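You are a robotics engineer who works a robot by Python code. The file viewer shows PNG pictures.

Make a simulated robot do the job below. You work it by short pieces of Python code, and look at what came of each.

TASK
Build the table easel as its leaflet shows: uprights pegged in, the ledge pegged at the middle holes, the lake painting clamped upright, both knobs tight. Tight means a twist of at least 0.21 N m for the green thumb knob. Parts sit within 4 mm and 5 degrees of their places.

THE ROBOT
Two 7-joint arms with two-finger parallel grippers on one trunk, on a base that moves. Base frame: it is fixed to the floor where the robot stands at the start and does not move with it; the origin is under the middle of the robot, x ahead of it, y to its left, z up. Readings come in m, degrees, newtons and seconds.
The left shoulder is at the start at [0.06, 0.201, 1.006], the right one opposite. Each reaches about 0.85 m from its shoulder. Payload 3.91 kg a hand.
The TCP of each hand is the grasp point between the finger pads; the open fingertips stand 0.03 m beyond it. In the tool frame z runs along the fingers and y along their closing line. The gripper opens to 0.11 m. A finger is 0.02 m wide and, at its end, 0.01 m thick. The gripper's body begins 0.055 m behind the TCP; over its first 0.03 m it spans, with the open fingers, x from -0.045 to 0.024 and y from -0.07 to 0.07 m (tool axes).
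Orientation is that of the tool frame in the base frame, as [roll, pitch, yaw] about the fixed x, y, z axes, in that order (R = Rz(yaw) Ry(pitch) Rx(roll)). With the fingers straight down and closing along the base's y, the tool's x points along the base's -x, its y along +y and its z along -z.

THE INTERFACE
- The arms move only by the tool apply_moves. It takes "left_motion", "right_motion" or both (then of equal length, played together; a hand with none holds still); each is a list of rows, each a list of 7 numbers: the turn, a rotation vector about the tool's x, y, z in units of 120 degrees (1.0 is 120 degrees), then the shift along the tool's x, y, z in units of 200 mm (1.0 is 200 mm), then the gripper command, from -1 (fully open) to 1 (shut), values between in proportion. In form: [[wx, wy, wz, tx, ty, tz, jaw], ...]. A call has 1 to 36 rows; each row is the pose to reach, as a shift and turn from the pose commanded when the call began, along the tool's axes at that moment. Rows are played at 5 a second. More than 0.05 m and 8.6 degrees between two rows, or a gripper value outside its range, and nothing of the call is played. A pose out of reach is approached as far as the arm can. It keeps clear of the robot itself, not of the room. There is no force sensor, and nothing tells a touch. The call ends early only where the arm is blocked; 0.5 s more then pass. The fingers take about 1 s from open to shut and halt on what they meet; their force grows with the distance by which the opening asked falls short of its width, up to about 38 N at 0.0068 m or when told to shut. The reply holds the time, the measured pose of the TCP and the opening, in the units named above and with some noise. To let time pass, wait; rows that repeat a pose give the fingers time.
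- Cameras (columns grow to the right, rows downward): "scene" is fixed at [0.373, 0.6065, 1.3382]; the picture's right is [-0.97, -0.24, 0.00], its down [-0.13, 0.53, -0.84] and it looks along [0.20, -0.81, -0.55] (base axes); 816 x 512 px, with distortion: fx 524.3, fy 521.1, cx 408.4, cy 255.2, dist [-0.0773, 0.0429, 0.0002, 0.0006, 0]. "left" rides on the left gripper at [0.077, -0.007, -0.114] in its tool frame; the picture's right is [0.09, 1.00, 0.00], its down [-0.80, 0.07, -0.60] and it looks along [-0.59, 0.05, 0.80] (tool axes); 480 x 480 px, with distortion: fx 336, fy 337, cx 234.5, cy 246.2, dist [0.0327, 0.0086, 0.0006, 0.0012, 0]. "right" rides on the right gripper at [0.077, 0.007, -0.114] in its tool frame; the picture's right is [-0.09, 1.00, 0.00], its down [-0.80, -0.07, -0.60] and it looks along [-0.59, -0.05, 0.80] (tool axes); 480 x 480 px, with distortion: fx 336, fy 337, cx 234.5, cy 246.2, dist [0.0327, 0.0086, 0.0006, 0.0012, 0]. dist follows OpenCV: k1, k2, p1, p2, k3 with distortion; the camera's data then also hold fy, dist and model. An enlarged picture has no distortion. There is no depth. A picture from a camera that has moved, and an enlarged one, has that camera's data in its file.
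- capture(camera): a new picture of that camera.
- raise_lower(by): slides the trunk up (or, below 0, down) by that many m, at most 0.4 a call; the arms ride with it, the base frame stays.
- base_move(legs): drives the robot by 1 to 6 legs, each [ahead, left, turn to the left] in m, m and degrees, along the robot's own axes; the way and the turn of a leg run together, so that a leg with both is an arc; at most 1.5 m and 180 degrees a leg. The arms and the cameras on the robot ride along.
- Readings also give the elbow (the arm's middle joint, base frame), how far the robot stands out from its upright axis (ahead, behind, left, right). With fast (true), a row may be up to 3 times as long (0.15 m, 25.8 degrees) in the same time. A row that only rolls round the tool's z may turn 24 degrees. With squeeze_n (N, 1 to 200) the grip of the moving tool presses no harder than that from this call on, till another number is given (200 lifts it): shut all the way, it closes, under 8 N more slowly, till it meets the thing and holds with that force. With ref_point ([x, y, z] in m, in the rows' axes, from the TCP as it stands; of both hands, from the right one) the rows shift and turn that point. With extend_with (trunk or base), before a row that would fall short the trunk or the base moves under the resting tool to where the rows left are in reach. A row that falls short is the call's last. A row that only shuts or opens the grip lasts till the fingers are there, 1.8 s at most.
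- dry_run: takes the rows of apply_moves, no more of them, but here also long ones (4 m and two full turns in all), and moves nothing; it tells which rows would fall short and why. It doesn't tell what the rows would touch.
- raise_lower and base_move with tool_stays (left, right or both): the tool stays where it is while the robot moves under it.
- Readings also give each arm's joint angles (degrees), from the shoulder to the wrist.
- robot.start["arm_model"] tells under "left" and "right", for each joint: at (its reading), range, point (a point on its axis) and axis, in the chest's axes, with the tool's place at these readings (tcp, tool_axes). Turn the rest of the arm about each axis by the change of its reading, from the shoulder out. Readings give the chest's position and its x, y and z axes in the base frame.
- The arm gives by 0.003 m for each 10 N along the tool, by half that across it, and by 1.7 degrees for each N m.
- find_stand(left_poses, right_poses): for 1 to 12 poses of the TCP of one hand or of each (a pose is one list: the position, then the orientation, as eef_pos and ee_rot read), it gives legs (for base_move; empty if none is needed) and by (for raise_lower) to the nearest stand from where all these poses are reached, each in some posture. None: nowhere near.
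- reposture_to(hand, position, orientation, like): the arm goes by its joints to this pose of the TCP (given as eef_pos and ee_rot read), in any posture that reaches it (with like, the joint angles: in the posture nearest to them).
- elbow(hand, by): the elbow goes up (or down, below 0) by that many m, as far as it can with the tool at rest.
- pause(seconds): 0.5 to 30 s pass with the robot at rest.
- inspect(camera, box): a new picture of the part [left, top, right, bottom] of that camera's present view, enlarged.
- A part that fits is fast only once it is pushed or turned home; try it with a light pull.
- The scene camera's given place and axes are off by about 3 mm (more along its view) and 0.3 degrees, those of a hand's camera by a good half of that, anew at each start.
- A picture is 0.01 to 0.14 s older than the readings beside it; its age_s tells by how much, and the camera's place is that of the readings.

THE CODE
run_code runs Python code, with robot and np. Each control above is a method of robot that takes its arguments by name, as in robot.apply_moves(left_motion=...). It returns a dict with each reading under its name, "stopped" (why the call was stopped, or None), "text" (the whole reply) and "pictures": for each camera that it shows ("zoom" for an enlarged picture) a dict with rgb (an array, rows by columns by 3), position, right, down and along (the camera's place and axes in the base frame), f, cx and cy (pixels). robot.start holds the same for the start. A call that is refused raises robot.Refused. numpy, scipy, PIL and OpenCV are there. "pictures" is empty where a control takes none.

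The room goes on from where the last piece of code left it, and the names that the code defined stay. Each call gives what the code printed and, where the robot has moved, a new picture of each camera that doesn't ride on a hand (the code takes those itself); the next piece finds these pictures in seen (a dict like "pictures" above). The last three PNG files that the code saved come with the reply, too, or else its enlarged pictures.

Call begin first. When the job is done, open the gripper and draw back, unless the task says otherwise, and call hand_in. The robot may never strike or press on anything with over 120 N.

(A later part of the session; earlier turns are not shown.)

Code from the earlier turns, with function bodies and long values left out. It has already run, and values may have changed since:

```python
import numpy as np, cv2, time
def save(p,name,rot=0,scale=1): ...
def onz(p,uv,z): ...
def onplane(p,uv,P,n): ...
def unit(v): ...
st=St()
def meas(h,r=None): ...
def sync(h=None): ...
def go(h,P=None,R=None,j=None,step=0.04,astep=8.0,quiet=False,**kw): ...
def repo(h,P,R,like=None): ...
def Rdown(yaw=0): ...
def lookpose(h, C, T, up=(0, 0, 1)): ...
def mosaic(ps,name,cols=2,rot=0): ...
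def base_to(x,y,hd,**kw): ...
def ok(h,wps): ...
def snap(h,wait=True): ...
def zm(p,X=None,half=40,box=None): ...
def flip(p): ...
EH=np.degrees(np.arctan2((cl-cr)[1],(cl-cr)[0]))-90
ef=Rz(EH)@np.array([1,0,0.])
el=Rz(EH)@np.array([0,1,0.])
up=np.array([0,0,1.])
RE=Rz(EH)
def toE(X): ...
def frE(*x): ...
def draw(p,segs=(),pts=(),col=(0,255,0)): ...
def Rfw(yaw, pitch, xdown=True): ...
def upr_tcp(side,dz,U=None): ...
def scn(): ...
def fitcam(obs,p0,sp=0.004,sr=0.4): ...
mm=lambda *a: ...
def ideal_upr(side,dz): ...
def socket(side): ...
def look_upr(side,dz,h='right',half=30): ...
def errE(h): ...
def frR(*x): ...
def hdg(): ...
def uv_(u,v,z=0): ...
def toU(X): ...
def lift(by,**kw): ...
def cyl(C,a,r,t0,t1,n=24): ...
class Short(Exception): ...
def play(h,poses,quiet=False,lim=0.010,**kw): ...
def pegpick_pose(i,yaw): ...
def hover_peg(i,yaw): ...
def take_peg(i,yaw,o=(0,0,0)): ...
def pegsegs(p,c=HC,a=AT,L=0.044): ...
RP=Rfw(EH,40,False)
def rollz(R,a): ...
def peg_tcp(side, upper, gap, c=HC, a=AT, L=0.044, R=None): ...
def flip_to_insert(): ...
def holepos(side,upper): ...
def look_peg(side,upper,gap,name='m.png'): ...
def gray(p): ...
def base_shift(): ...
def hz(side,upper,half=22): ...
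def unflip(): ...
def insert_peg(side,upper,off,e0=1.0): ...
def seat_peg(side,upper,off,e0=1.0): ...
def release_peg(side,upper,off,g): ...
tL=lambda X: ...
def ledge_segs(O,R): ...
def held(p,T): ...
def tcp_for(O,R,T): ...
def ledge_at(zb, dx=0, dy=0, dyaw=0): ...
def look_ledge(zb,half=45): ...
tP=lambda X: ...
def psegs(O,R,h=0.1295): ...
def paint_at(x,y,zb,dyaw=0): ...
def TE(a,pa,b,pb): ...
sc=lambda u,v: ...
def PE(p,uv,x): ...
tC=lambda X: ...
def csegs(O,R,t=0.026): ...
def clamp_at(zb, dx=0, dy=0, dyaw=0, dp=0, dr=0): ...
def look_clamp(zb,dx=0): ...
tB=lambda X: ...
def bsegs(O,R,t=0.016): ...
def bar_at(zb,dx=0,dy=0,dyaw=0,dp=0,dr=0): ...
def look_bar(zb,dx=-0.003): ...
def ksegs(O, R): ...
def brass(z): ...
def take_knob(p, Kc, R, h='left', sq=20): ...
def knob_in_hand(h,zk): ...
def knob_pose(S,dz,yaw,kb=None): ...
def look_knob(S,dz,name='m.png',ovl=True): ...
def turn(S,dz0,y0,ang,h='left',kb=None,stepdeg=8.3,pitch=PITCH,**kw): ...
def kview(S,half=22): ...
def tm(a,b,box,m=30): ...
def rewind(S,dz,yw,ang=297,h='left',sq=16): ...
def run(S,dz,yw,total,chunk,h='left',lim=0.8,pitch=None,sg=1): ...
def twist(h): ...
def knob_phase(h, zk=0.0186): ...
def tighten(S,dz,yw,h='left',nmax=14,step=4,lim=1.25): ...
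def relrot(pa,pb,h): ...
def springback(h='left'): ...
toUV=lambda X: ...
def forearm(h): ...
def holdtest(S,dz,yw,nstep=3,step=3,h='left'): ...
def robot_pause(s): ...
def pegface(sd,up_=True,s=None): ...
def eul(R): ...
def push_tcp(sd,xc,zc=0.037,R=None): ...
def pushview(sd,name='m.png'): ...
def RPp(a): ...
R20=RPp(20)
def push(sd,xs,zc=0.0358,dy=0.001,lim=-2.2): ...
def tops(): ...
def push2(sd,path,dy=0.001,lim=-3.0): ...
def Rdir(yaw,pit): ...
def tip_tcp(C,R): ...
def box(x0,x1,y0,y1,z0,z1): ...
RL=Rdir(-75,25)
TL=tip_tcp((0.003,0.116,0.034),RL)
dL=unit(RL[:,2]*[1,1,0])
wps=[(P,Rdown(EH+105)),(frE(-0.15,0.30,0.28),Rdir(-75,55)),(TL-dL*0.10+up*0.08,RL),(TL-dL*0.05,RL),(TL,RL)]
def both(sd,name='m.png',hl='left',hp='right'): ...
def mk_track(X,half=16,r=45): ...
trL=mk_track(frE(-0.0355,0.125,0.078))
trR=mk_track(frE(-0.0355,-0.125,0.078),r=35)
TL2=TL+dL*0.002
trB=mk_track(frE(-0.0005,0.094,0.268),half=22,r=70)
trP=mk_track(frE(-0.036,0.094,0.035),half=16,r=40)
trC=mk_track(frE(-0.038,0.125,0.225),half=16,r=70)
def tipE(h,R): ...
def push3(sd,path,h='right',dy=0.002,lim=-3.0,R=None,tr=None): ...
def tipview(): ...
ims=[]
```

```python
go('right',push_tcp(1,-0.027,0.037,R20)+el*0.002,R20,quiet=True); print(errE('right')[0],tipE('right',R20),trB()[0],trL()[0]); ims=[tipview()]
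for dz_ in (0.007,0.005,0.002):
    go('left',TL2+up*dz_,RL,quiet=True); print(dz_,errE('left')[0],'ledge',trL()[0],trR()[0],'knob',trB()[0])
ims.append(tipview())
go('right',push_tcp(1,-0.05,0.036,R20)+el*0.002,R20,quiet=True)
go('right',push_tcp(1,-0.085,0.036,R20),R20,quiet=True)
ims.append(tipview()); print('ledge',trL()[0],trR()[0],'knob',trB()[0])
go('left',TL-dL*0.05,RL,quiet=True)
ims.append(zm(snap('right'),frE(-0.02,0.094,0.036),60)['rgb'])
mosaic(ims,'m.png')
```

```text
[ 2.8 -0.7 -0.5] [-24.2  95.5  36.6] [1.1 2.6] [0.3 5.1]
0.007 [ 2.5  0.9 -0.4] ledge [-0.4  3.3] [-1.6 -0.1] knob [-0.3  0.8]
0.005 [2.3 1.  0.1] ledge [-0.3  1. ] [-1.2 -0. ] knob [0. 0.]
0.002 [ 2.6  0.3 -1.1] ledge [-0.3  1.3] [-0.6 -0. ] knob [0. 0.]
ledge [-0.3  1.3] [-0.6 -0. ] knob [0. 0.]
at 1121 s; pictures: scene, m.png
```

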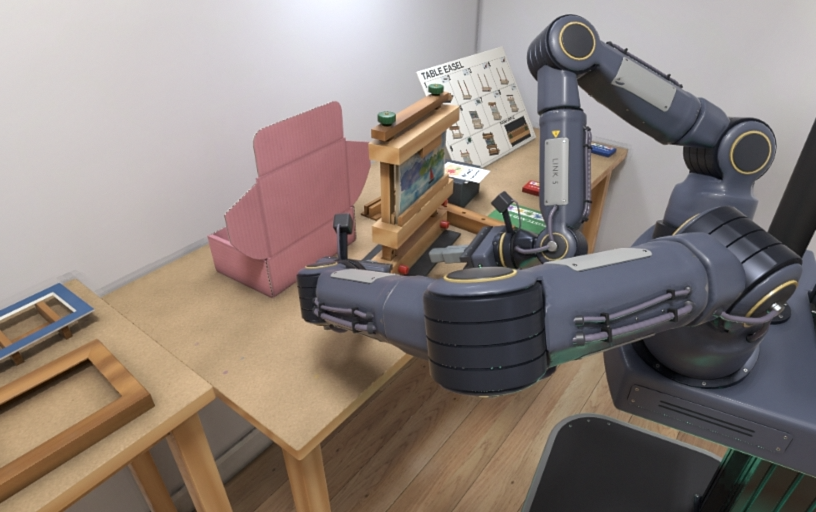

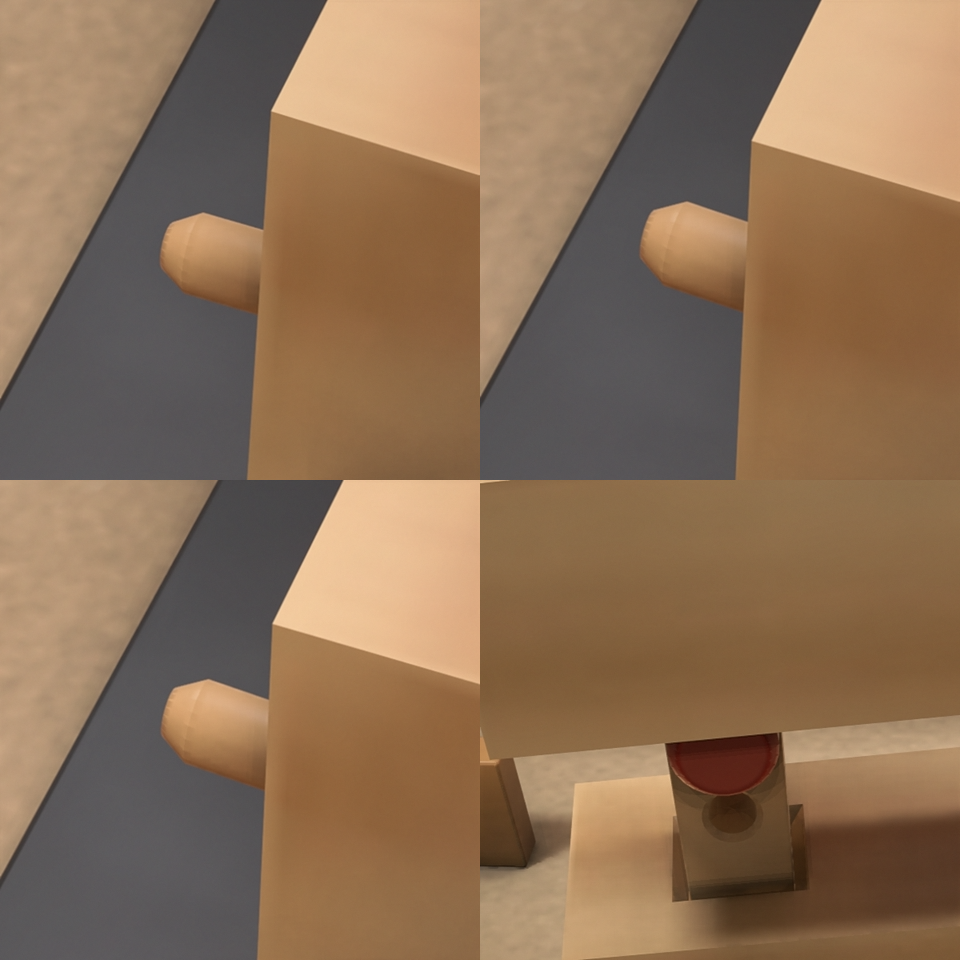

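```python
go('left',*wps[2],quiet=True); go('left',*wps[1],quiet=True); print(st.last['left_joint angles'])
go('left',frE(-0.22,0.28,0.28),Rdir(-45,70),quiet=True); print(st.last['left_joint angles'])
go('right',push_tcp(-1,-0.11,0.09),RP,quiet=True); print(st.last['right_joint angles'])
go('right',frE(-0.19,-0.20,0.22),Rdir(20,60),quiet=True); print(st.last['right_joint angles'])
pr=snap('right'); s=scn(); zs_=zm(s,frE(0.0,-0.33,0.0),70)
save(pr,'r.png'); save(zs_,'m.png')
```

```text
[69.5, 11.6, 61.9, 93.0, 5.0, 74.5, 94.3]
[75.8, -23.3, 52.5, 110.4, 20.2, 69.3, 105.2]
[-6.0, 30.7, 18.2, 137.4, -130.6, 49.3, -45.9]
[83.3, 38.2, 115.5, 124.5, -63.3, 65.5, -149.4]
at 1131 s; pictures: scene, r.png, m.png
```

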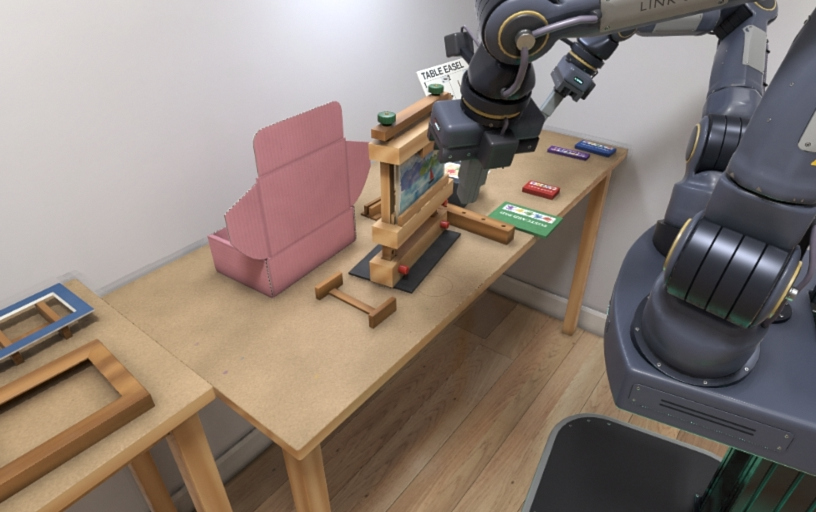

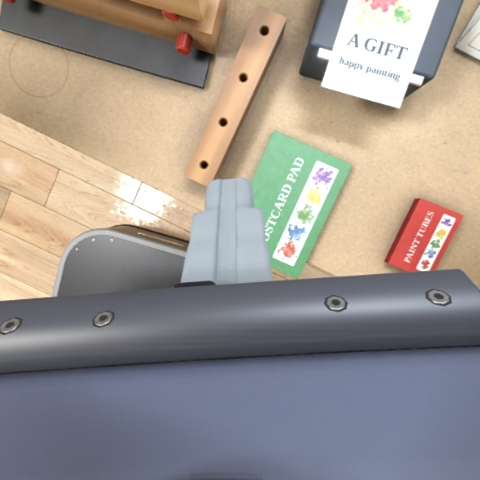

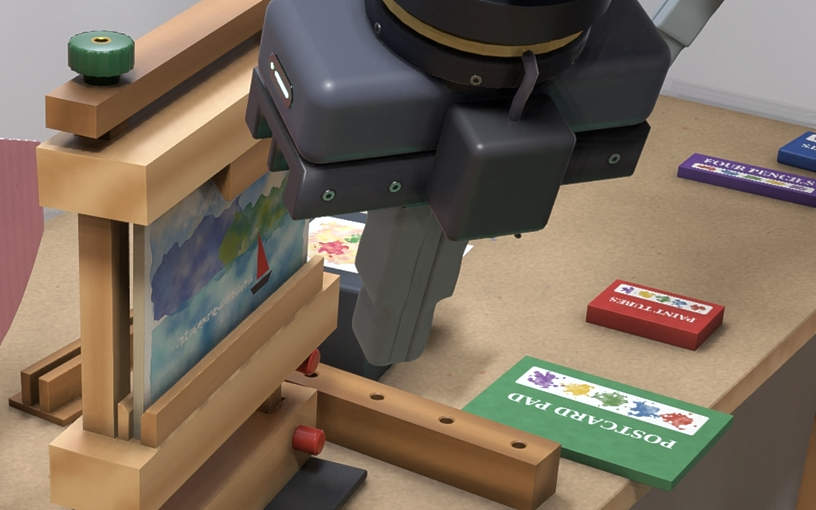

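```python
print('card',TE(pr,(321,87),s,(479,183)),TE(pr,(401,107),s,(490,171)))
for nm,uv in (('leaflet',(455,48)),('box',(300,72)),('spare',(186,178)),('spare',(286,16))): print(nm,np.round(toE(onz(pr,uv,0.74)),3))
print('leaflet',[np.round(toE(onz(s,uv,0.74)),3) for uv in ((535,139),(484,169))])
print(st.last['robot x, y, heading'],toE(np.array([*st.last['robot x, y, heading'][:2],0])))
for yw_,pit in ((75,30),(65,30),(60,35)):
    R_=Rdir(yw_,pit); T=tip_tcp((0.003,-0.115,0.035),R_)
    print(yw_,pit,robot.find_stand(right_poses=[list(T)+eul(R_),list(T-R_[:,2]*0.06)+eul(R_)],left_poses=[list(push_tcp(-1,x,0.037,R20))+eul(R20) for x in (-0.07,-0.022)])['text'].replace('\n',' '))
```

```text
card (array([ -52.2, -242.1,   23.4]), np.float64(0.43)) (array([ -51.5, -318.2,   23.4]), np.float64(0.34))
leaflet [ 0.048 -0.378 -0.053]
box [-0.015 -0.222 -0.053]
spare [-0.164 -0.125 -0.053]
spare [ 0.037 -0.19  -0.053]
leaflet [array([-0.041, -0.787, -0.053]), array([ 0.021, -0.488, -0.053])]
[0.0317, -0.1213, -14.0] [-0.5739  0.0212 -0.7931]
75 30 legs: [] by: 0.0
65 30 legs: [] by: 0.0
60 35 legs: [] by: 0.0
at 1131 s; pictures: scene
```

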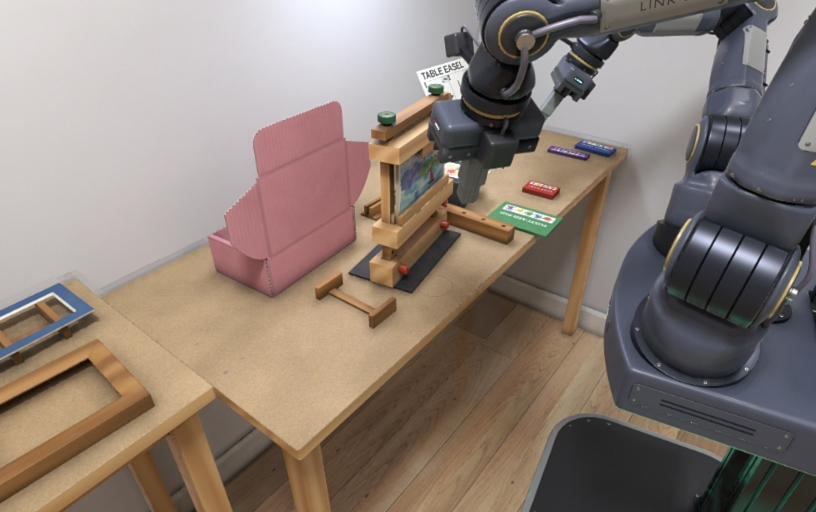

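```python
go('right',frE(-0.25,-0.32,0.32),Rdir(20,65),quiet=True); print(st.last['right_joint angles'])
B=frE(-0.575,-0.02,0); base_to(B[0],B[1],st.last['robot x, y, heading'][2]); sync()
repo('right',frE(-0.22,-0.33,0.32),Rdir(75,60),like=[70,12,62,92,5,75,94])
print(st.last['right_joint angles'])
print(ok('left',[(frE(-0.19,0.05,0.20),Rdir(0,45)),(push_tcp(-1,-0.11,0.07,R20),R20),(push_tcp(-1,-0.07,0.036,R20),R20),(push_tcp(-1,-0.022,0.038,R20),R20)]))
RR=Rdir(75,36); TR=tip_tcp((0.003,-0.1145,0.0315),RR); dR=unit(RR[:,2]*[1,1,0])
wr=[(TR-dR*0.03-RR[:,2]*0.08+up*0.06,RR),(TR-dR*0.02-RR[:,2]*0.03,RR),(TR-dR*0.02,RR),(TR,RR),(TR+up*0.012,RR)]
print(ok('right',wr),[np.round(toE(w[0]),3) for w in wr])
```

```text
[100.2, 46.2, 139.3, 107.2, -52.3, 95.4, -170.9]
[0.0217, -0.1595, -13.9] [0.405, 0.287, 0.368, 0.586] None
left: [0.4244 0.007  1.0746] [-179.8  -20.1  -58.7] w=0.0 err=[0. 0. 0.] rot=[0. 0. 0.] q=[75.8, -23.3, 52.4, 110.1, 20.1, 69.6, 105.1] right: [ 0.2561 -0.568   1.1131] [-180.   -25.2    6.7] w=0.0 err=[0. 0. 0.] rot=[0. 0. 0.] q=[100.3, 46.2, 139.4, 107.2, -52.3, 95.4, -170.9]  t 1134.1 
right: [ 0.2945 -0.5457  1.1137] [-180.   -30.    61.4] w=0.0 err=[ 0.6 -0.3  0.6] rot=[-0.   0.  -0.1] q=[78.5, -7.0, 53.0, 93.6, 17.0, 87.9, 77.6]  t 1140.2 
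[78.5, -7.0, 53.0, 93.6, 17.0, 87.9, 77.6]
(False, "left hand would fall short: row 1, 2, 3, 4 (row 1: the arm would meet the robot's body; short by 0.02 m and 5.0 degrees; another posture of the arm reaches the last pose; with extend_with the robot looks for a place from which the rows are in reach)")
(True, 'every row is in reach') [array([-0.029, -0.235,  0.148]), array([-0.016, -0.186,  0.059]), array([-0.01 , -0.163,  0.041]), array([-0.005, -0.144,  0.041]), array([-0.005, -0.144,  0.053])]
at 1140 s; pictures: scene
```

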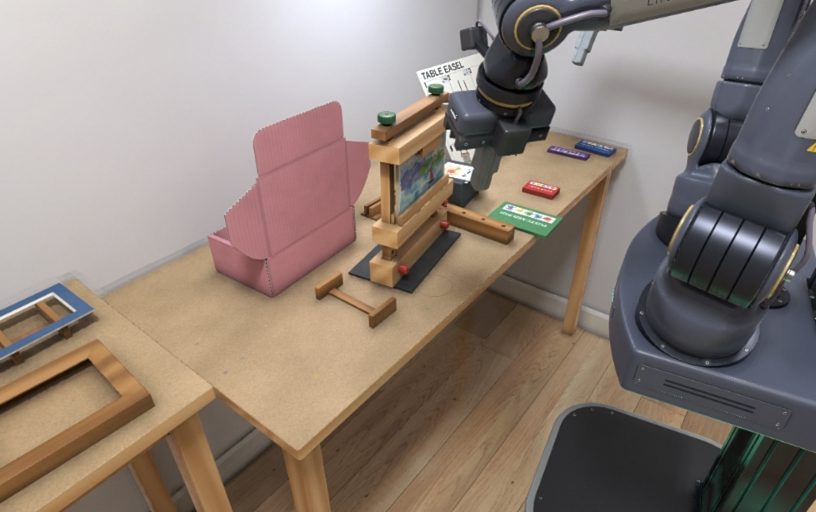

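```python
Pq=frE(-0.23,0.22,0.32)
go('left',Pq,Rdown(EH+120),quiet=True); print(st.last['left_joint angles'])
for y_ in (30,-60,-120):
    go('left',Pq,Rdown(EH+y_),quiet=True)
print(st.last['left_joint angles'])
wl=[(frE(-0.20,0.12,0.26),Rdown(EH-150)),(frE(-0.17,0.094,0.20),RP),(push_tcp(1,-0.10),RP),(push_tcp(1,-0.085,0.04,R20),R20),(push_tcp(-1,-0.075,0.036,R20),R20),(push_tcp(-1,-0.022,0.038,R20),R20)]
print(ok('left',wl))
```

```text
[83.2, -24.8, 71.1, 98.3, 4.0, 85.7, 107.6]
[36.6, -4.3, 46.3, 98.6, -16.5, 88.1, -108.9]
(True, 'every row is in reach')
at 1150 s; pictures: scene
```

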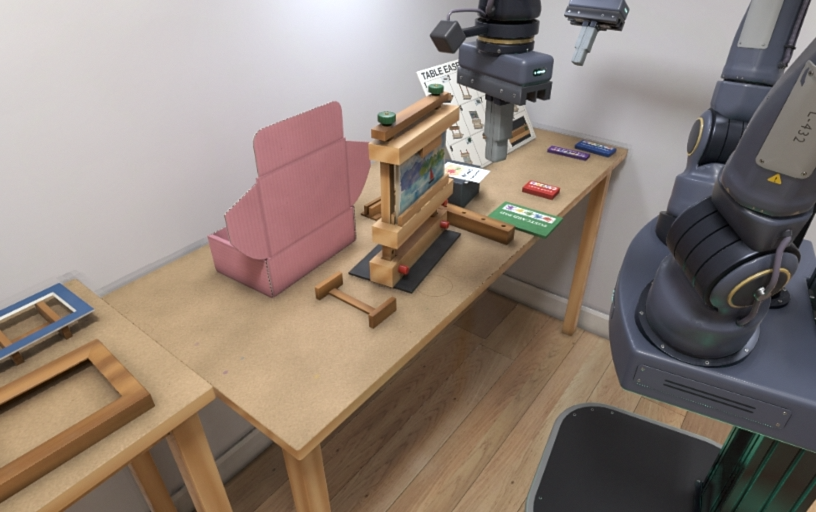

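```python
go('right',*wr[0],quiet=True); print(st.last['right_joint angles'],np.round(toE(np.array(st.last['right_elbow'])),3))
go('right',*wr[1],quiet=True); print(st.last['right_joint angles'],errE('right'))
pr=snap('right'); z=zm(pr,frE(-0.005,-0.11,0.035),90)
mosaic([pr,draw(z,box(-0.0355,0.016,-0.125,-0.1249,0.044,0.078),col=(255,255,0))],'m.png')
save(zm(scn(),frE(-0.03,-0.22,0.06),50),'m2.png')
```

```text
[48.5, 47.0, 51.4, 84.2, -0.7, 55.0, 92.0] [-0.359 -0.476  0.367]
[43.5, 57.8, 46.4, 85.9, -4.3, 43.1, 89.5] (array([-1.7, -1. ,  0.5]), array([0. , 0.1, 0.2]))
at 1154 s; pictures: scene, m.png, m2.png
```

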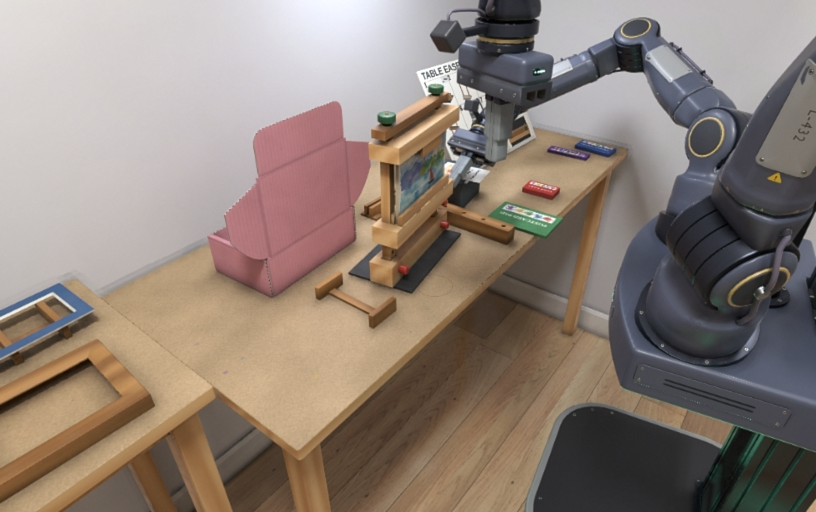

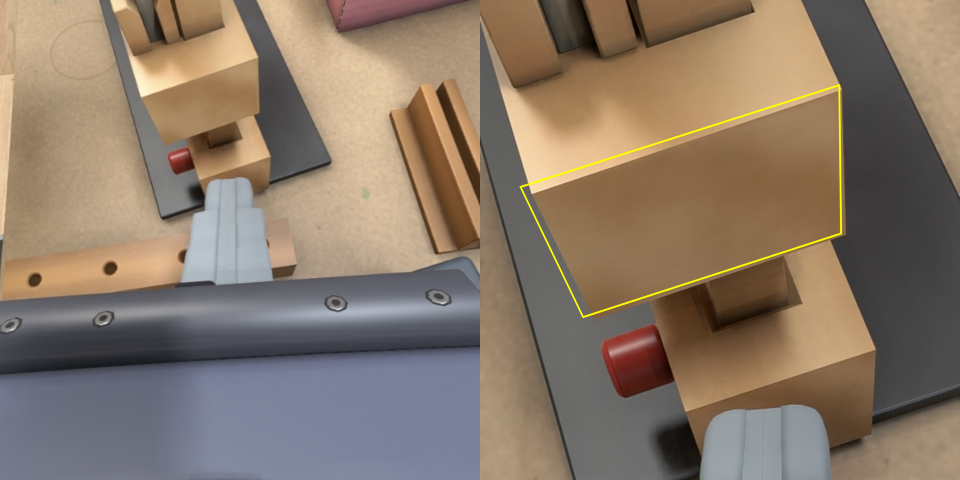

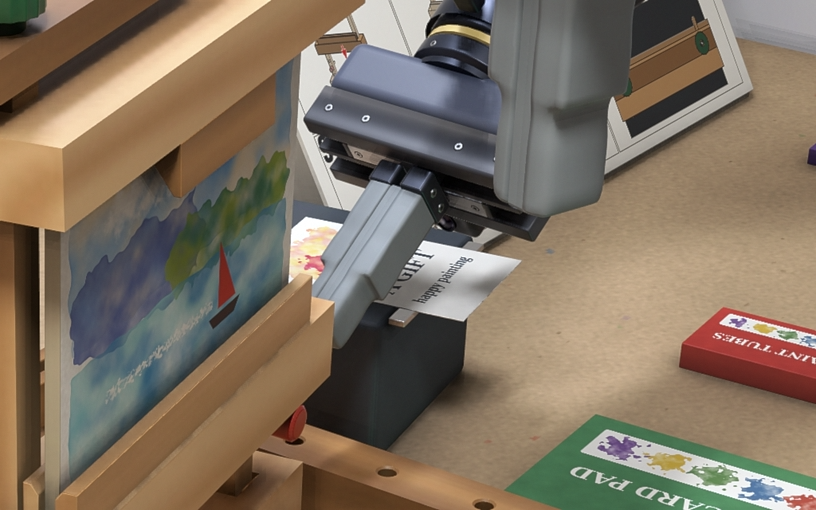

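```python
go('right',*wr[2],quiet=True); print(errE('right')[0])
go('right',*wr[3],quiet=True); print(errE('right')[0],tipE('right',RR))
trR=mk_track(frE(-0.0355,-0.125,0.078),r=35); trL=mk_track(frE(-0.0355,0.125,0.078)); trB=mk_track(frE(-0.0025,-0.094,0.272),half=18,r=70)
for w in wl[:5]:
    go('left',*w,quiet=True); print(st.last['left_joint angles'],errE('left')[0])
go('left',push_tcp(-1,-0.050,0.036,R20),R20,quiet=True); print(errE('left')[0],tipE('left',R20))
r0=both(-1,hl='right',hp='left'); print(trR(),trL(),trB())
```

```text
[-0.2 -0.2 -1.1]
[ 0.4  0.2 -0.3] [   3.3 -114.3   31.2]
[26.9, 16.6, 61.0, 102.5, -31.0, 82.8, -107.3] [ 1.9  1.8 -2.3]
[19.7, 12.0, 55.8, 137.4, -99.3, 46.9, -73.2] [ 2.2  1.8 -3.5]
[17.6, 50.4, 37.8, 135.7, -141.1, 67.8, -52.8] [ 0.3  0.6 -1.9]
[-2.7, 58.5, 8.9, 136.1, -163.7, 87.2, -24.5] [ 0.8  1.4 -0.3]
[-23.5, 73.3, 23.0, 112.0, -138.5, 88.5, -35.8] [ 2.   0.9 -0.6]
[ 1.7  0.6 -1.1] [-48.3 -93.5  34.7]
(array([0., 0.]), 1.0) (array([0., 0.]), 1.0) (array([0., 0.]), 1.0)
at 1165 s; pictures: scene, m.png
```

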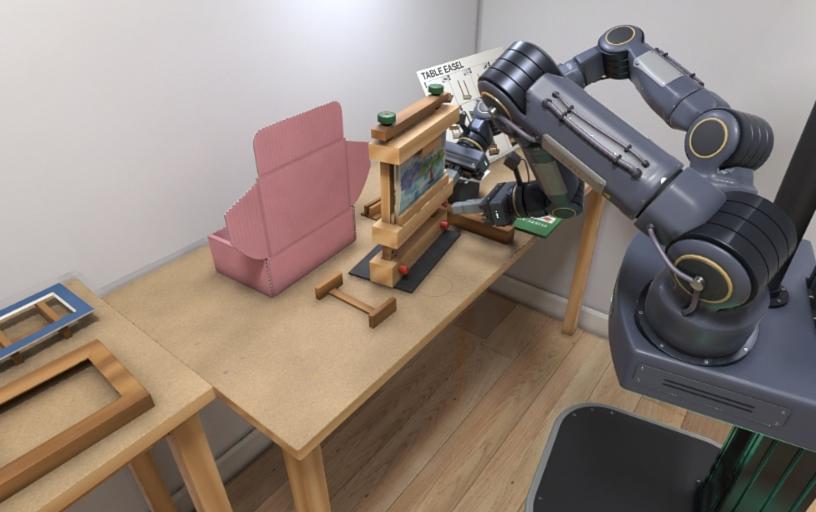

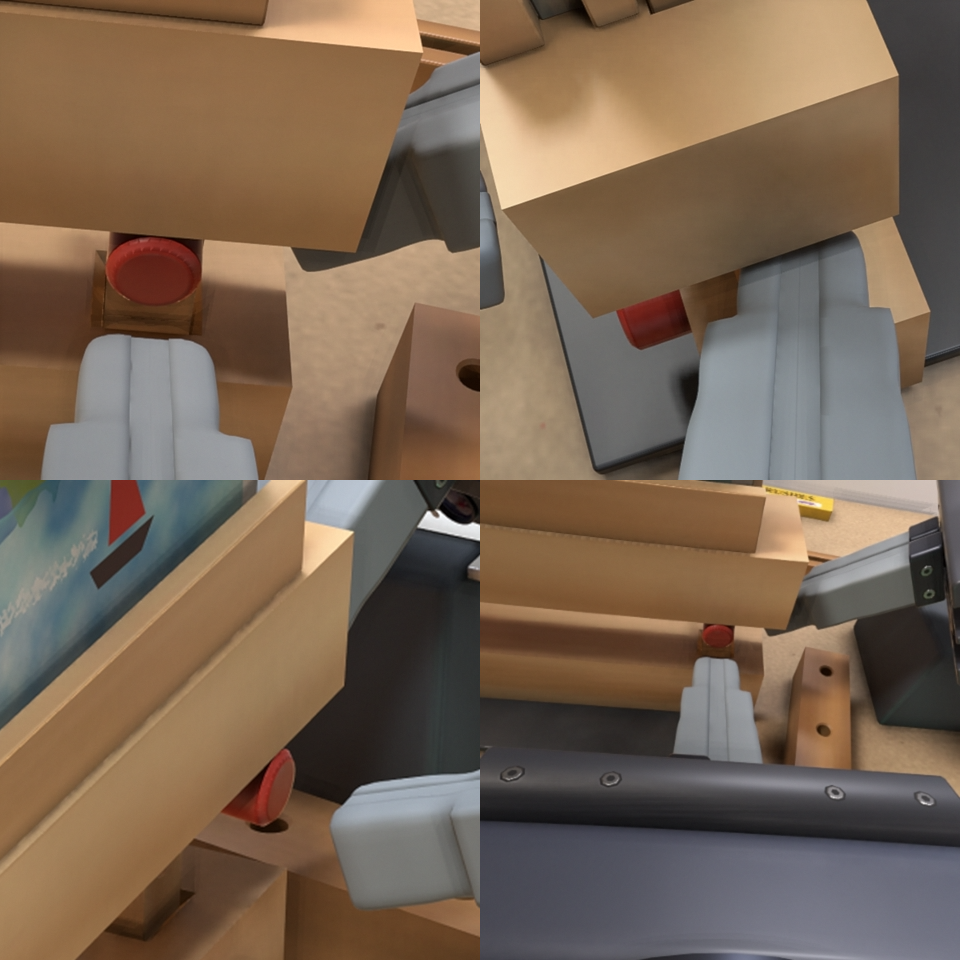

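```python
TR2=TR+dR*0.0015
trP=mk_track(frE(-0.034,-0.094,0.035),half=16,r=35)
for dz_ in (0,0.002,0.004,0.006,0.0075,0.009,0.0105,0.012):
    go('right',TR2+up*dz_,RR,quiet=True); 
    if dz_>0.005: robot_pause(0.5)
    e=errE('right'); a_=trR(); print(dz_,e[0],'ledge',a_,trL()[0],'knob',trB()[0],'peg',trP())
    if e[0][2]<-2.9 or a_[0][1]>3.3: break
r1=both(-1,hl='right',hp='left')
```

```text
0 [-1.  -0.7 -1. ] ledge (array([ 0.1, -0. ]), 0.95) [0. 0.] knob [0. 0.] peg (array([0., 0.]), 1.0)
0.002 [ 0.4 -1.1 -0.8] ledge (array([ 0.1, -0. ]), 0.95) [0. 0.] knob [0. 0.] peg (array([0., 0.]), 1.0)
0.004 [-0.3  0.1 -0.2] ledge (array([ -0.3, -32.8]), 0.89) [0. 0.] knob [0. 0.] peg (array([0. , 0.2]), 0.99)
0.006 [-0.7 -1.   0. ] ledge (array([  0. , -32.4]), 0.89) [ 0.4 -0.9] knob [0.5 0.5] peg (array([0.2, 0.7]), 0.96)
0.0075 [-0.1  0.6 -0.5] ledge (array([  0.5, -31.1]), 0.89) [ 0.8 -1.6] knob [1.4 0.9] peg (array([0.4, 1.9]), 0.86)
0.009 [ 0.  -0.  -0.9] ledge (array([  0.6, -30.5]), 0.89) [ 0.8 -1.8] knob [1.2 0.8] peg (array([0.3, 2.7]), 0.81)
0.0105 [ 0.7  0.6 -0.6] ledge (array([  1.1, -28.5]), 0.89) [ 1.6 -2. ] knob [3.3 0.8] peg (array([0.9, 4.3]), 0.68)
0.012 [-0.4 -0.8 -0.8] ledge (array([  0.9, -27.2]), 0.89) [ 1.6 -2.4] knob [2.6 0.9] peg (array([1. , 4.9]), 0.61)
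at 1172 s; pictures: scene, m.png
```

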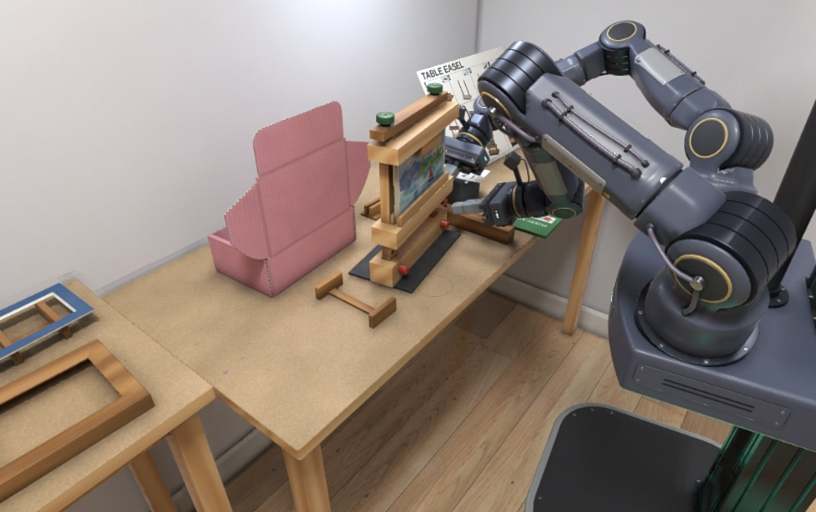

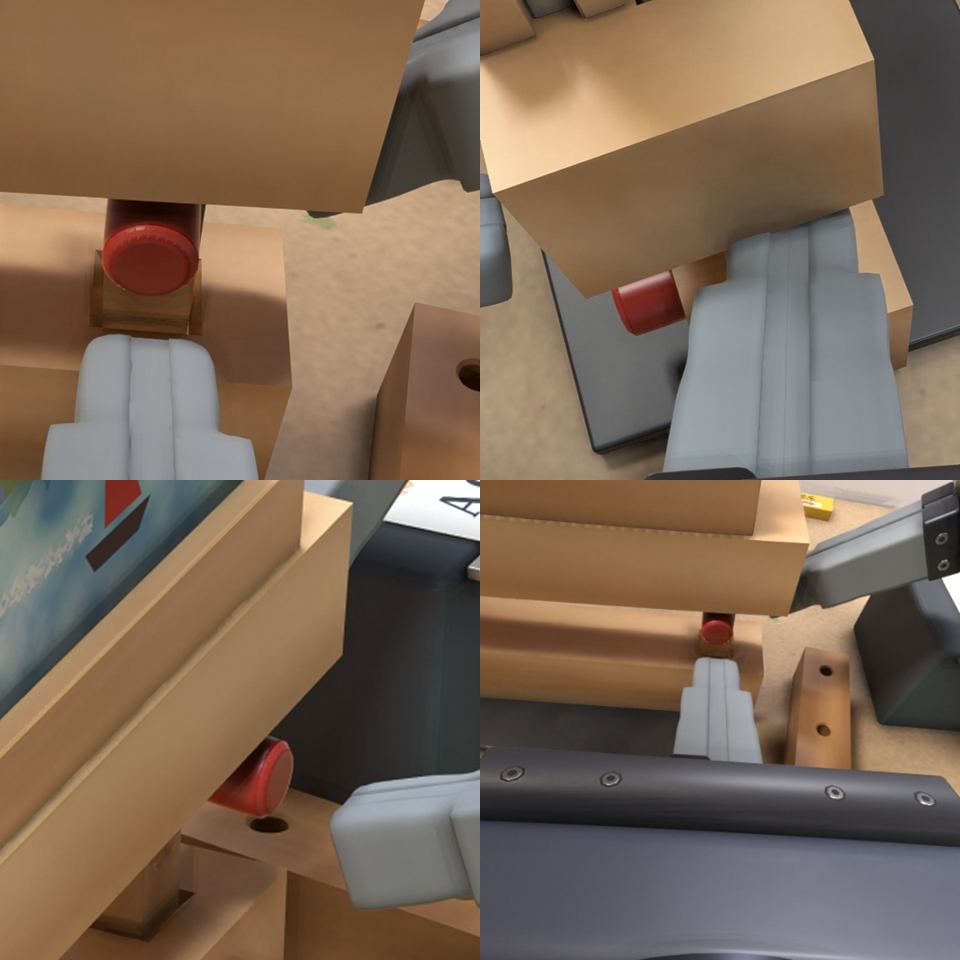

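```python
def tipview2():
    return zm(snap('right'),frE(0.028,-0.094,0.04),40)['rgb']
ims=[]; k0=trB()[0]
for x in (-0.040,-0.036,-0.033,-0.030,-0.028,-0.026,-0.0245,-0.023,-0.0215):
    go('left',push_tcp(-1,x,0.0392,R20),R20,quiet=True); e=errE('left'); k=trB()[0]-k0; print(x,e[0],tipE('left',R20),'knob',k); ims.append(tipview2())
    if e[0][0]<-1.5 or k[0]>1.8: break
mosaic(ims[-4:],'m2.png'); r1=both(-1,hl='right',hp='left')
```

```text
-0.04 [ 1.4  1.2 -2.4] [-38.6 -92.9  36.6] knob [-0.3  0. ]
-0.036 [ 1.2  0.9 -0.8] [-34.8 -93.2  38.2] knob [-0.5  0. ]
-0.033 [ 2.6  2.2 -2.2] [-30.4 -92.   36.8] knob [-0.6  0.1]
-0.03 [ 2.2  1.9 -1.4] [-27.8 -92.3  37.6] knob [-0.6 -0.1]
-0.028 [ 0.8  1.2 -0.7] [-27.3 -93.   38.3] knob [-0.8 -0.1]
-0.026 [ 0.4  1.3 -2.4] [-25.6 -92.9  36.6] knob [-0.5  0. ]
-0.0245 [ 0.6  0.8 -1.2] [-23.9 -93.4  37.8] knob [ 2.5 -0.1]
at 1181 s; pictures: scene, m2.png, m.png
```

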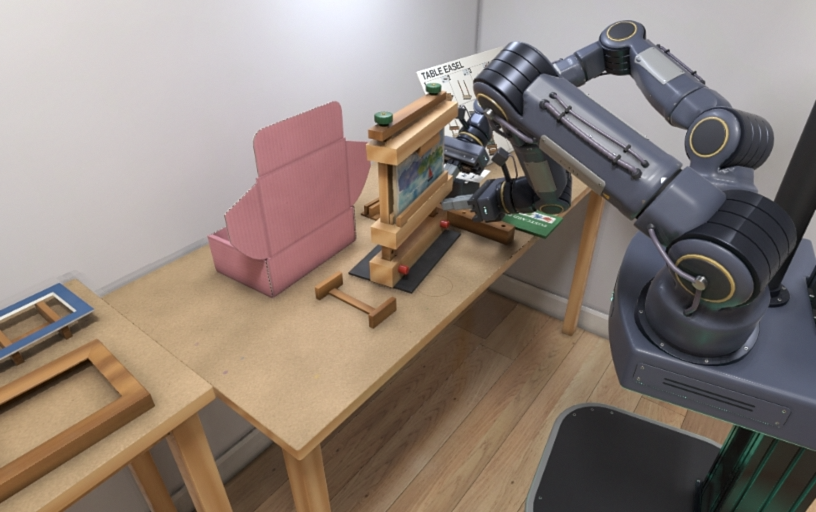

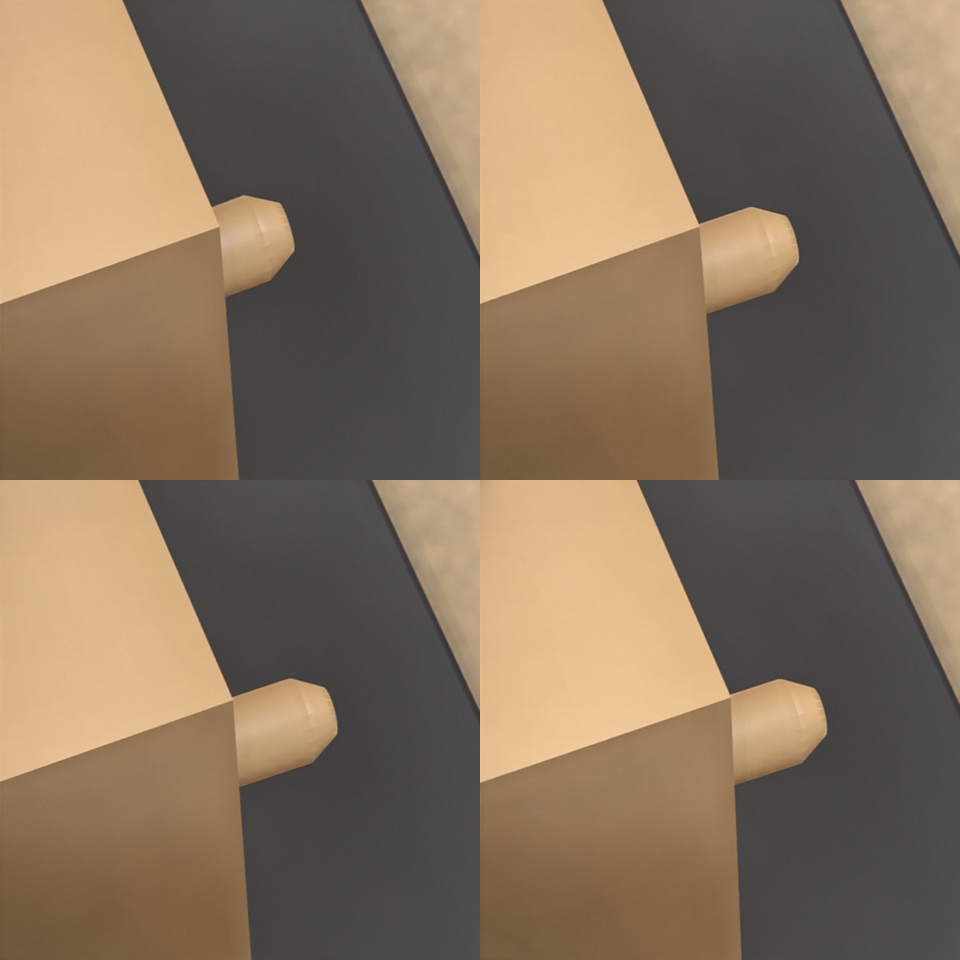

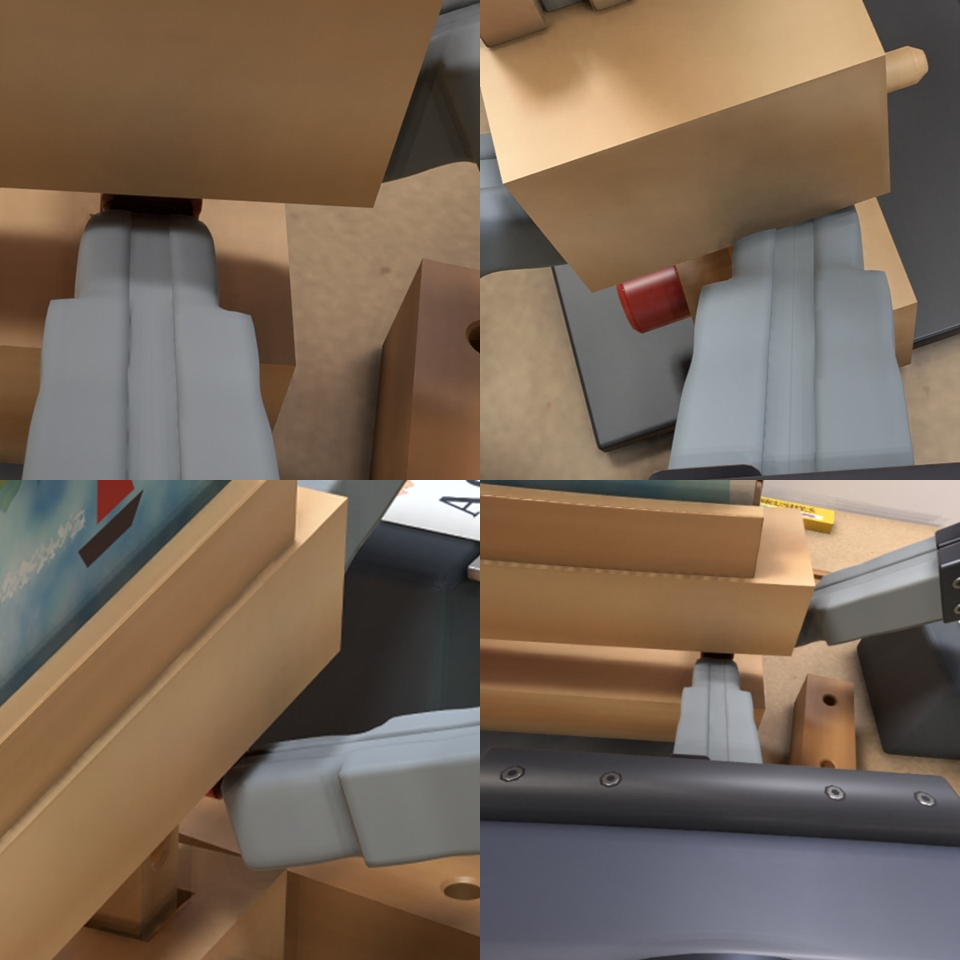

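```python
go('left',push_tcp(-1,-0.0275,0.0375,R20),R20,quiet=True); print(errE('left')[0],tipE('left',R20),trB()[0]); ims=[tipview2()]
for dz_ in (0.009,0.007,0.005,0.002):
    go('right',TR2+up*dz_,RR,quiet=True); print(dz_,errE('right')[0],'ledge L',trL()[0],'knob',trB()[0])
ims.append(tipview2())
go('left',push_tcp(-1,-0.05,0.036,R20),R20,quiet=True)
go('left',push_tcp(-1,-0.10,0.03,R20),R20,quiet=True)
go('right',*wr[2],quiet=True); go('right',*wr[1],quiet=True)
def pegov(p,sd,half,up_=True):
    z=zm(p,holepos(sd,up_)-ef*0.012,half); H=holepos(sd,up_); segs=[]
    for d in (0,0.0155):
        th=np.linspace(0,2*np.pi,33); pts=[H-ef*d+0.0077*(np.cos(t)*el+np.sin(t)*up) for t in th]; segs+=list(zip(pts[:-1],pts[1:]))
    r=draw(z,segs,col=(255,255,0))['rgb']
    return r[:480,168:648] if r.shape[1]>480 else r
pl=snap('left'); s=scn()
mosaic([pegov(pl,-1,40),pegov(s,-1,14),pegov(s,1,14),ims[1]],'m.png'); print(tops(),base_shift())
```

```text
[ 2.4  2.8 -1.6] [-25.1 -91.3  35.8] [2.3 0.7]
0.009 [-0.1 -0.4  1.1] ledge L [ 0.9 -2. ] knob [ 0.7 -0.1]
0.007 [-0.9 -1.   2.4] ledge L [ 0.8 -2. ] knob [ 0.4 -0.2]
0.005 [-0.3  0.8  1.2] ledge L [ 0.8 -1.6] knob [ 0.6 -0.1]
0.002 [-0.4  0.1  0.2] ledge L [ 1.1 -1.2] knob [ 0.6 -0.1]
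[array([ -2.9,  94.5, 274. ]), array([ -2.9, -94.5, 276. ])] [(array([ 0., -0.]), 0.98), (array([0.1, 0.1]), 0.97)]
at 1188 s; pictures: scene, m.png
```

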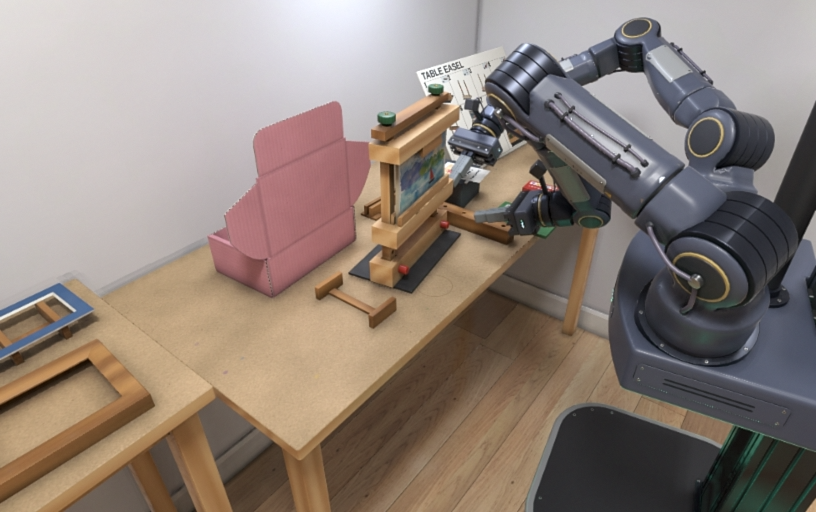

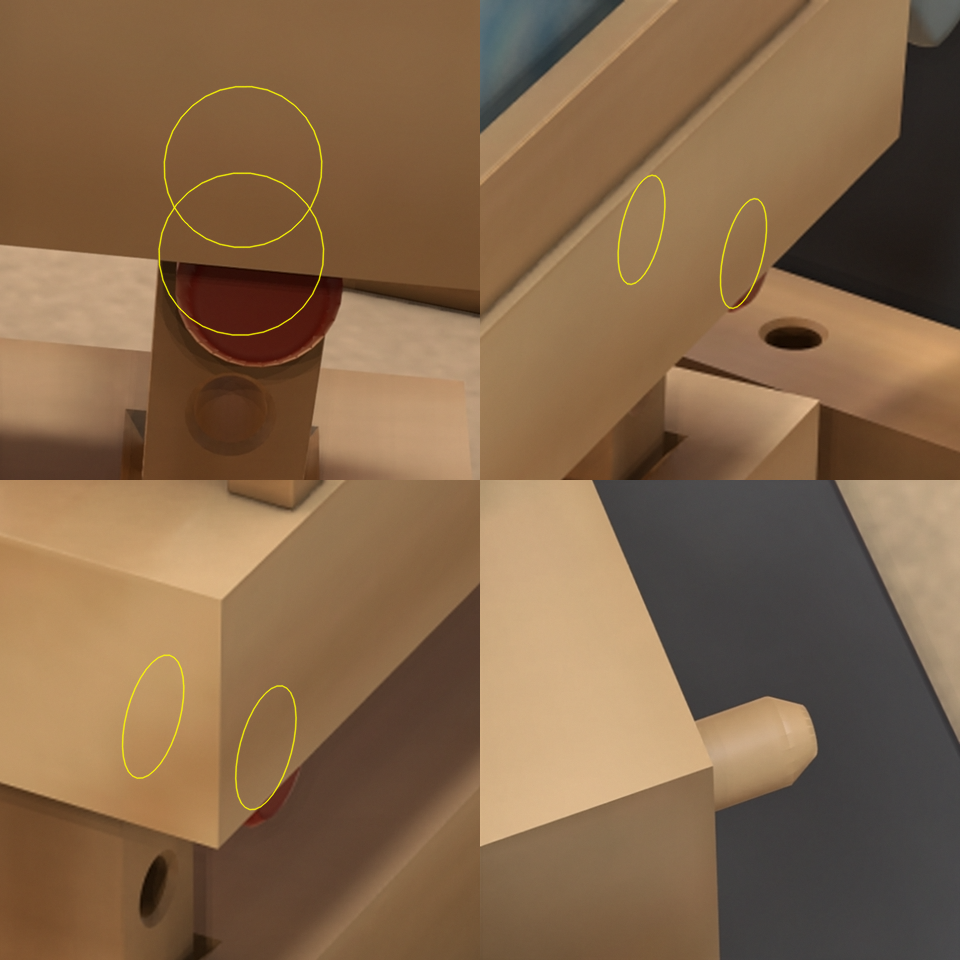

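```python
go('right',*wr[0],quiet=True); go('right',frE(-0.22,-0.33,0.32),Rdir(75,60),quiet=True)
go('left',push_tcp(1,-0.10,0.05,R20),R20,quiet=True); pl1=snap('left'); ov1=pegov(pl1,1,40)
go('left',push_tcp(1,-0.11,0.07),RP,quiet=True)
go('left',*wl[1],quiet=True); go('left',*wl[0],quiet=True); go('left',frE(-0.20,0.26,0.28),Rdown(EH-78),quiet=True); print(st.last['left_joint angles'])
Pv,Rv=lookpose('left',frE(-0.045,0.33,0.036),frE(0.0,0.094,0.036),up=(0,0,-1)); print(toE(Pv),np.round(Rv.T@RE,2))
wv=[(Pv+up*0.12-ef*0.05+el*0.04,Rv),(Pv+el*0.03,Rv),(Pv,Rv)]
print(ok('left',wv)); save(ov1,'m.png')
```

```text
[0.7, 1.6, 3.4, 98.5, -20.3, 81.6, -71.2]
[-0.0134  0.2016  0.0746] [[-0.06  0.3  -0.95]
 [ 0.98  0.19  0.  ]
 [ 0.18 -0.94 -0.3 ]]
(True, 'every row is in reach')
at 1201 s; pictures: scene, m.png
```

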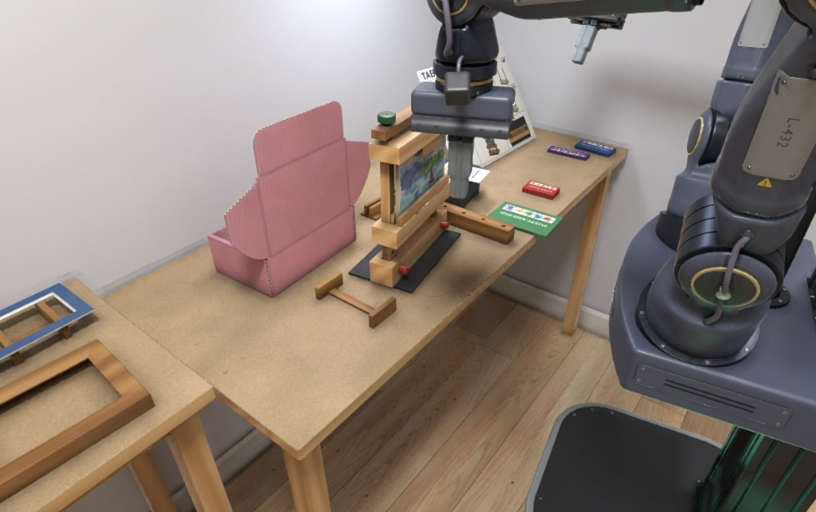

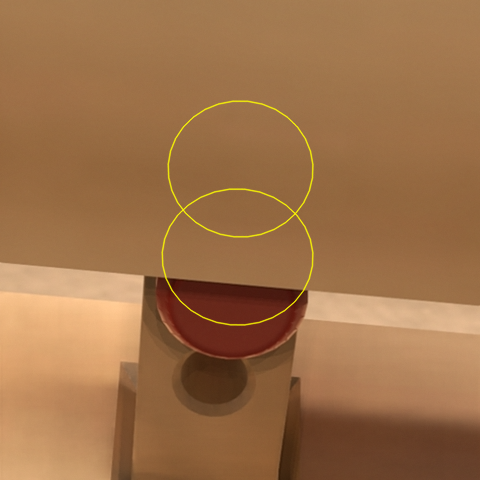

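```python
for w in wv:
    go('left',*w,quiet=True); print(st.last['left_joint angles'],errE('left')[0])
pl=snap('left'); zL=flip(zm(pl,frE(0.004,0.094,0.034),52)); zR=flip(zm(pl,frE(0.004,-0.094,0.036),32))
mosaic([flip(pl),zL,zR,flip(zm(pl,frE(-0.012,0.094,0.036),28))],'m.png')
```

```text
[31.7, 35.7, 4.2, 82.4, 48.6, 83.1, -125.0] [ 0.8  3.1 -2.8]
[32.1, 55.4, 4.9, 70.2, 47.5, 78.2, -130.6] [ 0.4  3.4 -3.8]
[30.2, 54.7, 6.0, 74.2, 48.6, 73.7, -131.5] [-0.7  2.8 -4.6]
at 1206 s; pictures: scene, m.png
```

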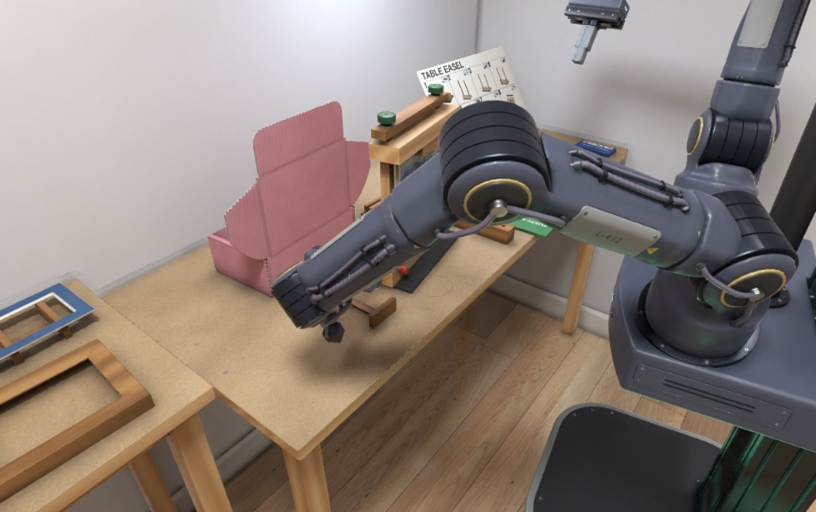

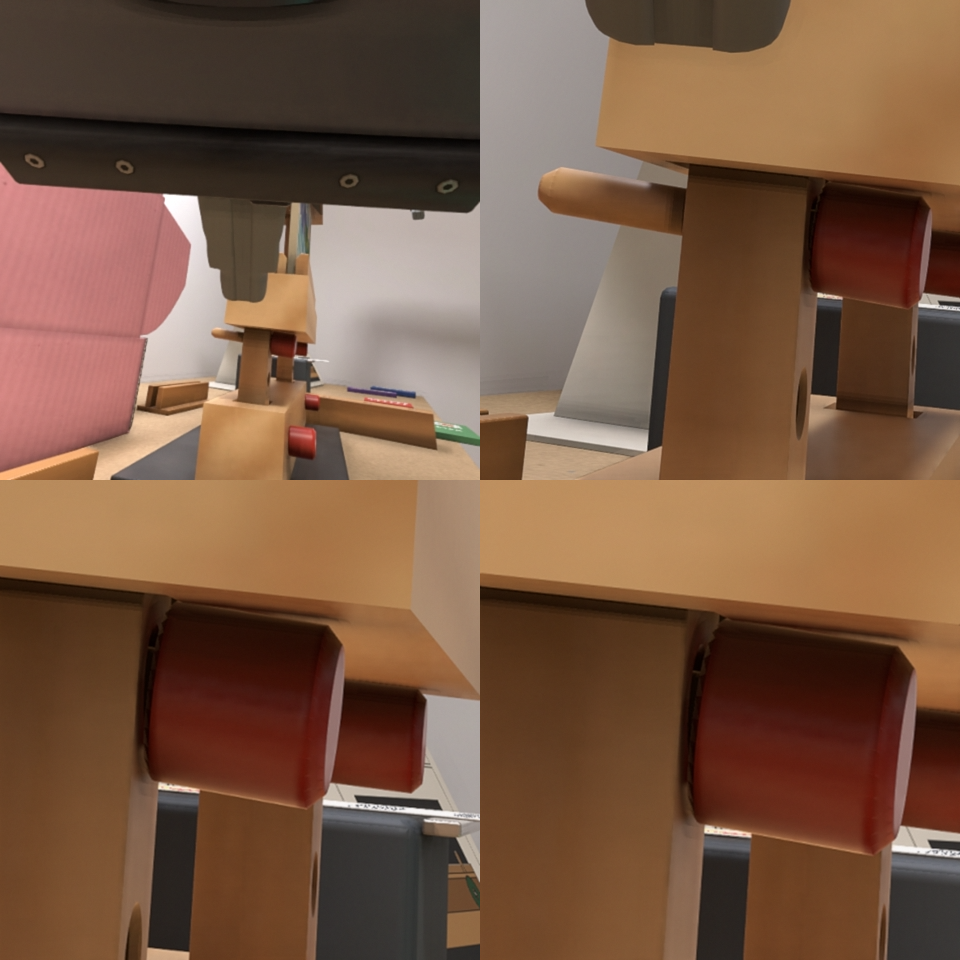

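```python
def Ey(p,uv,y): return np.round(toE(onplane(p,uv,frE(0,y,0),el))*1000,1)
a=Ey(zL,(560-480,190),0.0942); b=Ey(zL,(915-480,252),0.0942); print('shank near tip',a,'head front',b,'tilt',np.degrees(np.arctan2(a[2]-b[2],a[0]-b[0])))
u0=Ey(zL,(689-480,170),0.105); u1=Ey(zL,(660-480,470),0.105); print('upright edge',u0,u1,np.degrees(np.arctan2(u0[0]-u1[0],u0[2]-u1[2])))
l0=Ey(zL,(597-480,146),0.125); l1=Ey(zL,(950-480,185),0.125); print('ledge edge',l0,l1,np.degrees(np.arctan2(l0[2]-l1[2],l0[0]-l1[0])))
Pv2,Rv2=lookpose('left',frE(-0.12,0.27,0.036),frE(-0.03,0.0,0.036),up=(0,0,-1)); print(toE(Pv2), ok('left',[(Pv2,Rv2)]))
go('left',Pv2,Rv2,quiet=True)
pl=snap('left'); zR=flip(zm(pl,frE(-0.012,-0.094,0.034),22)); zL2=flip(zm(pl,frE(-0.012,0.094,0.034),36))
mosaic([zR,zL2,flip(zm(pl,frE(-0.03,-0.094,-0.018),22)),flip(zm(pl,frE(-0.03,0.094,-0.018),36))],'m.png')
```

```text
shank near tip [29.8 94.2 39.4] head front [-25.1  94.2  34.7] tilt 4.893172245138331
upright edge [  7.1 105.   43.3] [  7.7 105.    3.2] -0.8572294909151309
ledge edge [ 15.5 125.   44.4] [-31.9 125.   42.8] 1.933300694918485
[-0.0716  0.1469  0.0746] (True, 'every row is in reach')
at 1207 s; pictures: scene, m.png
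```

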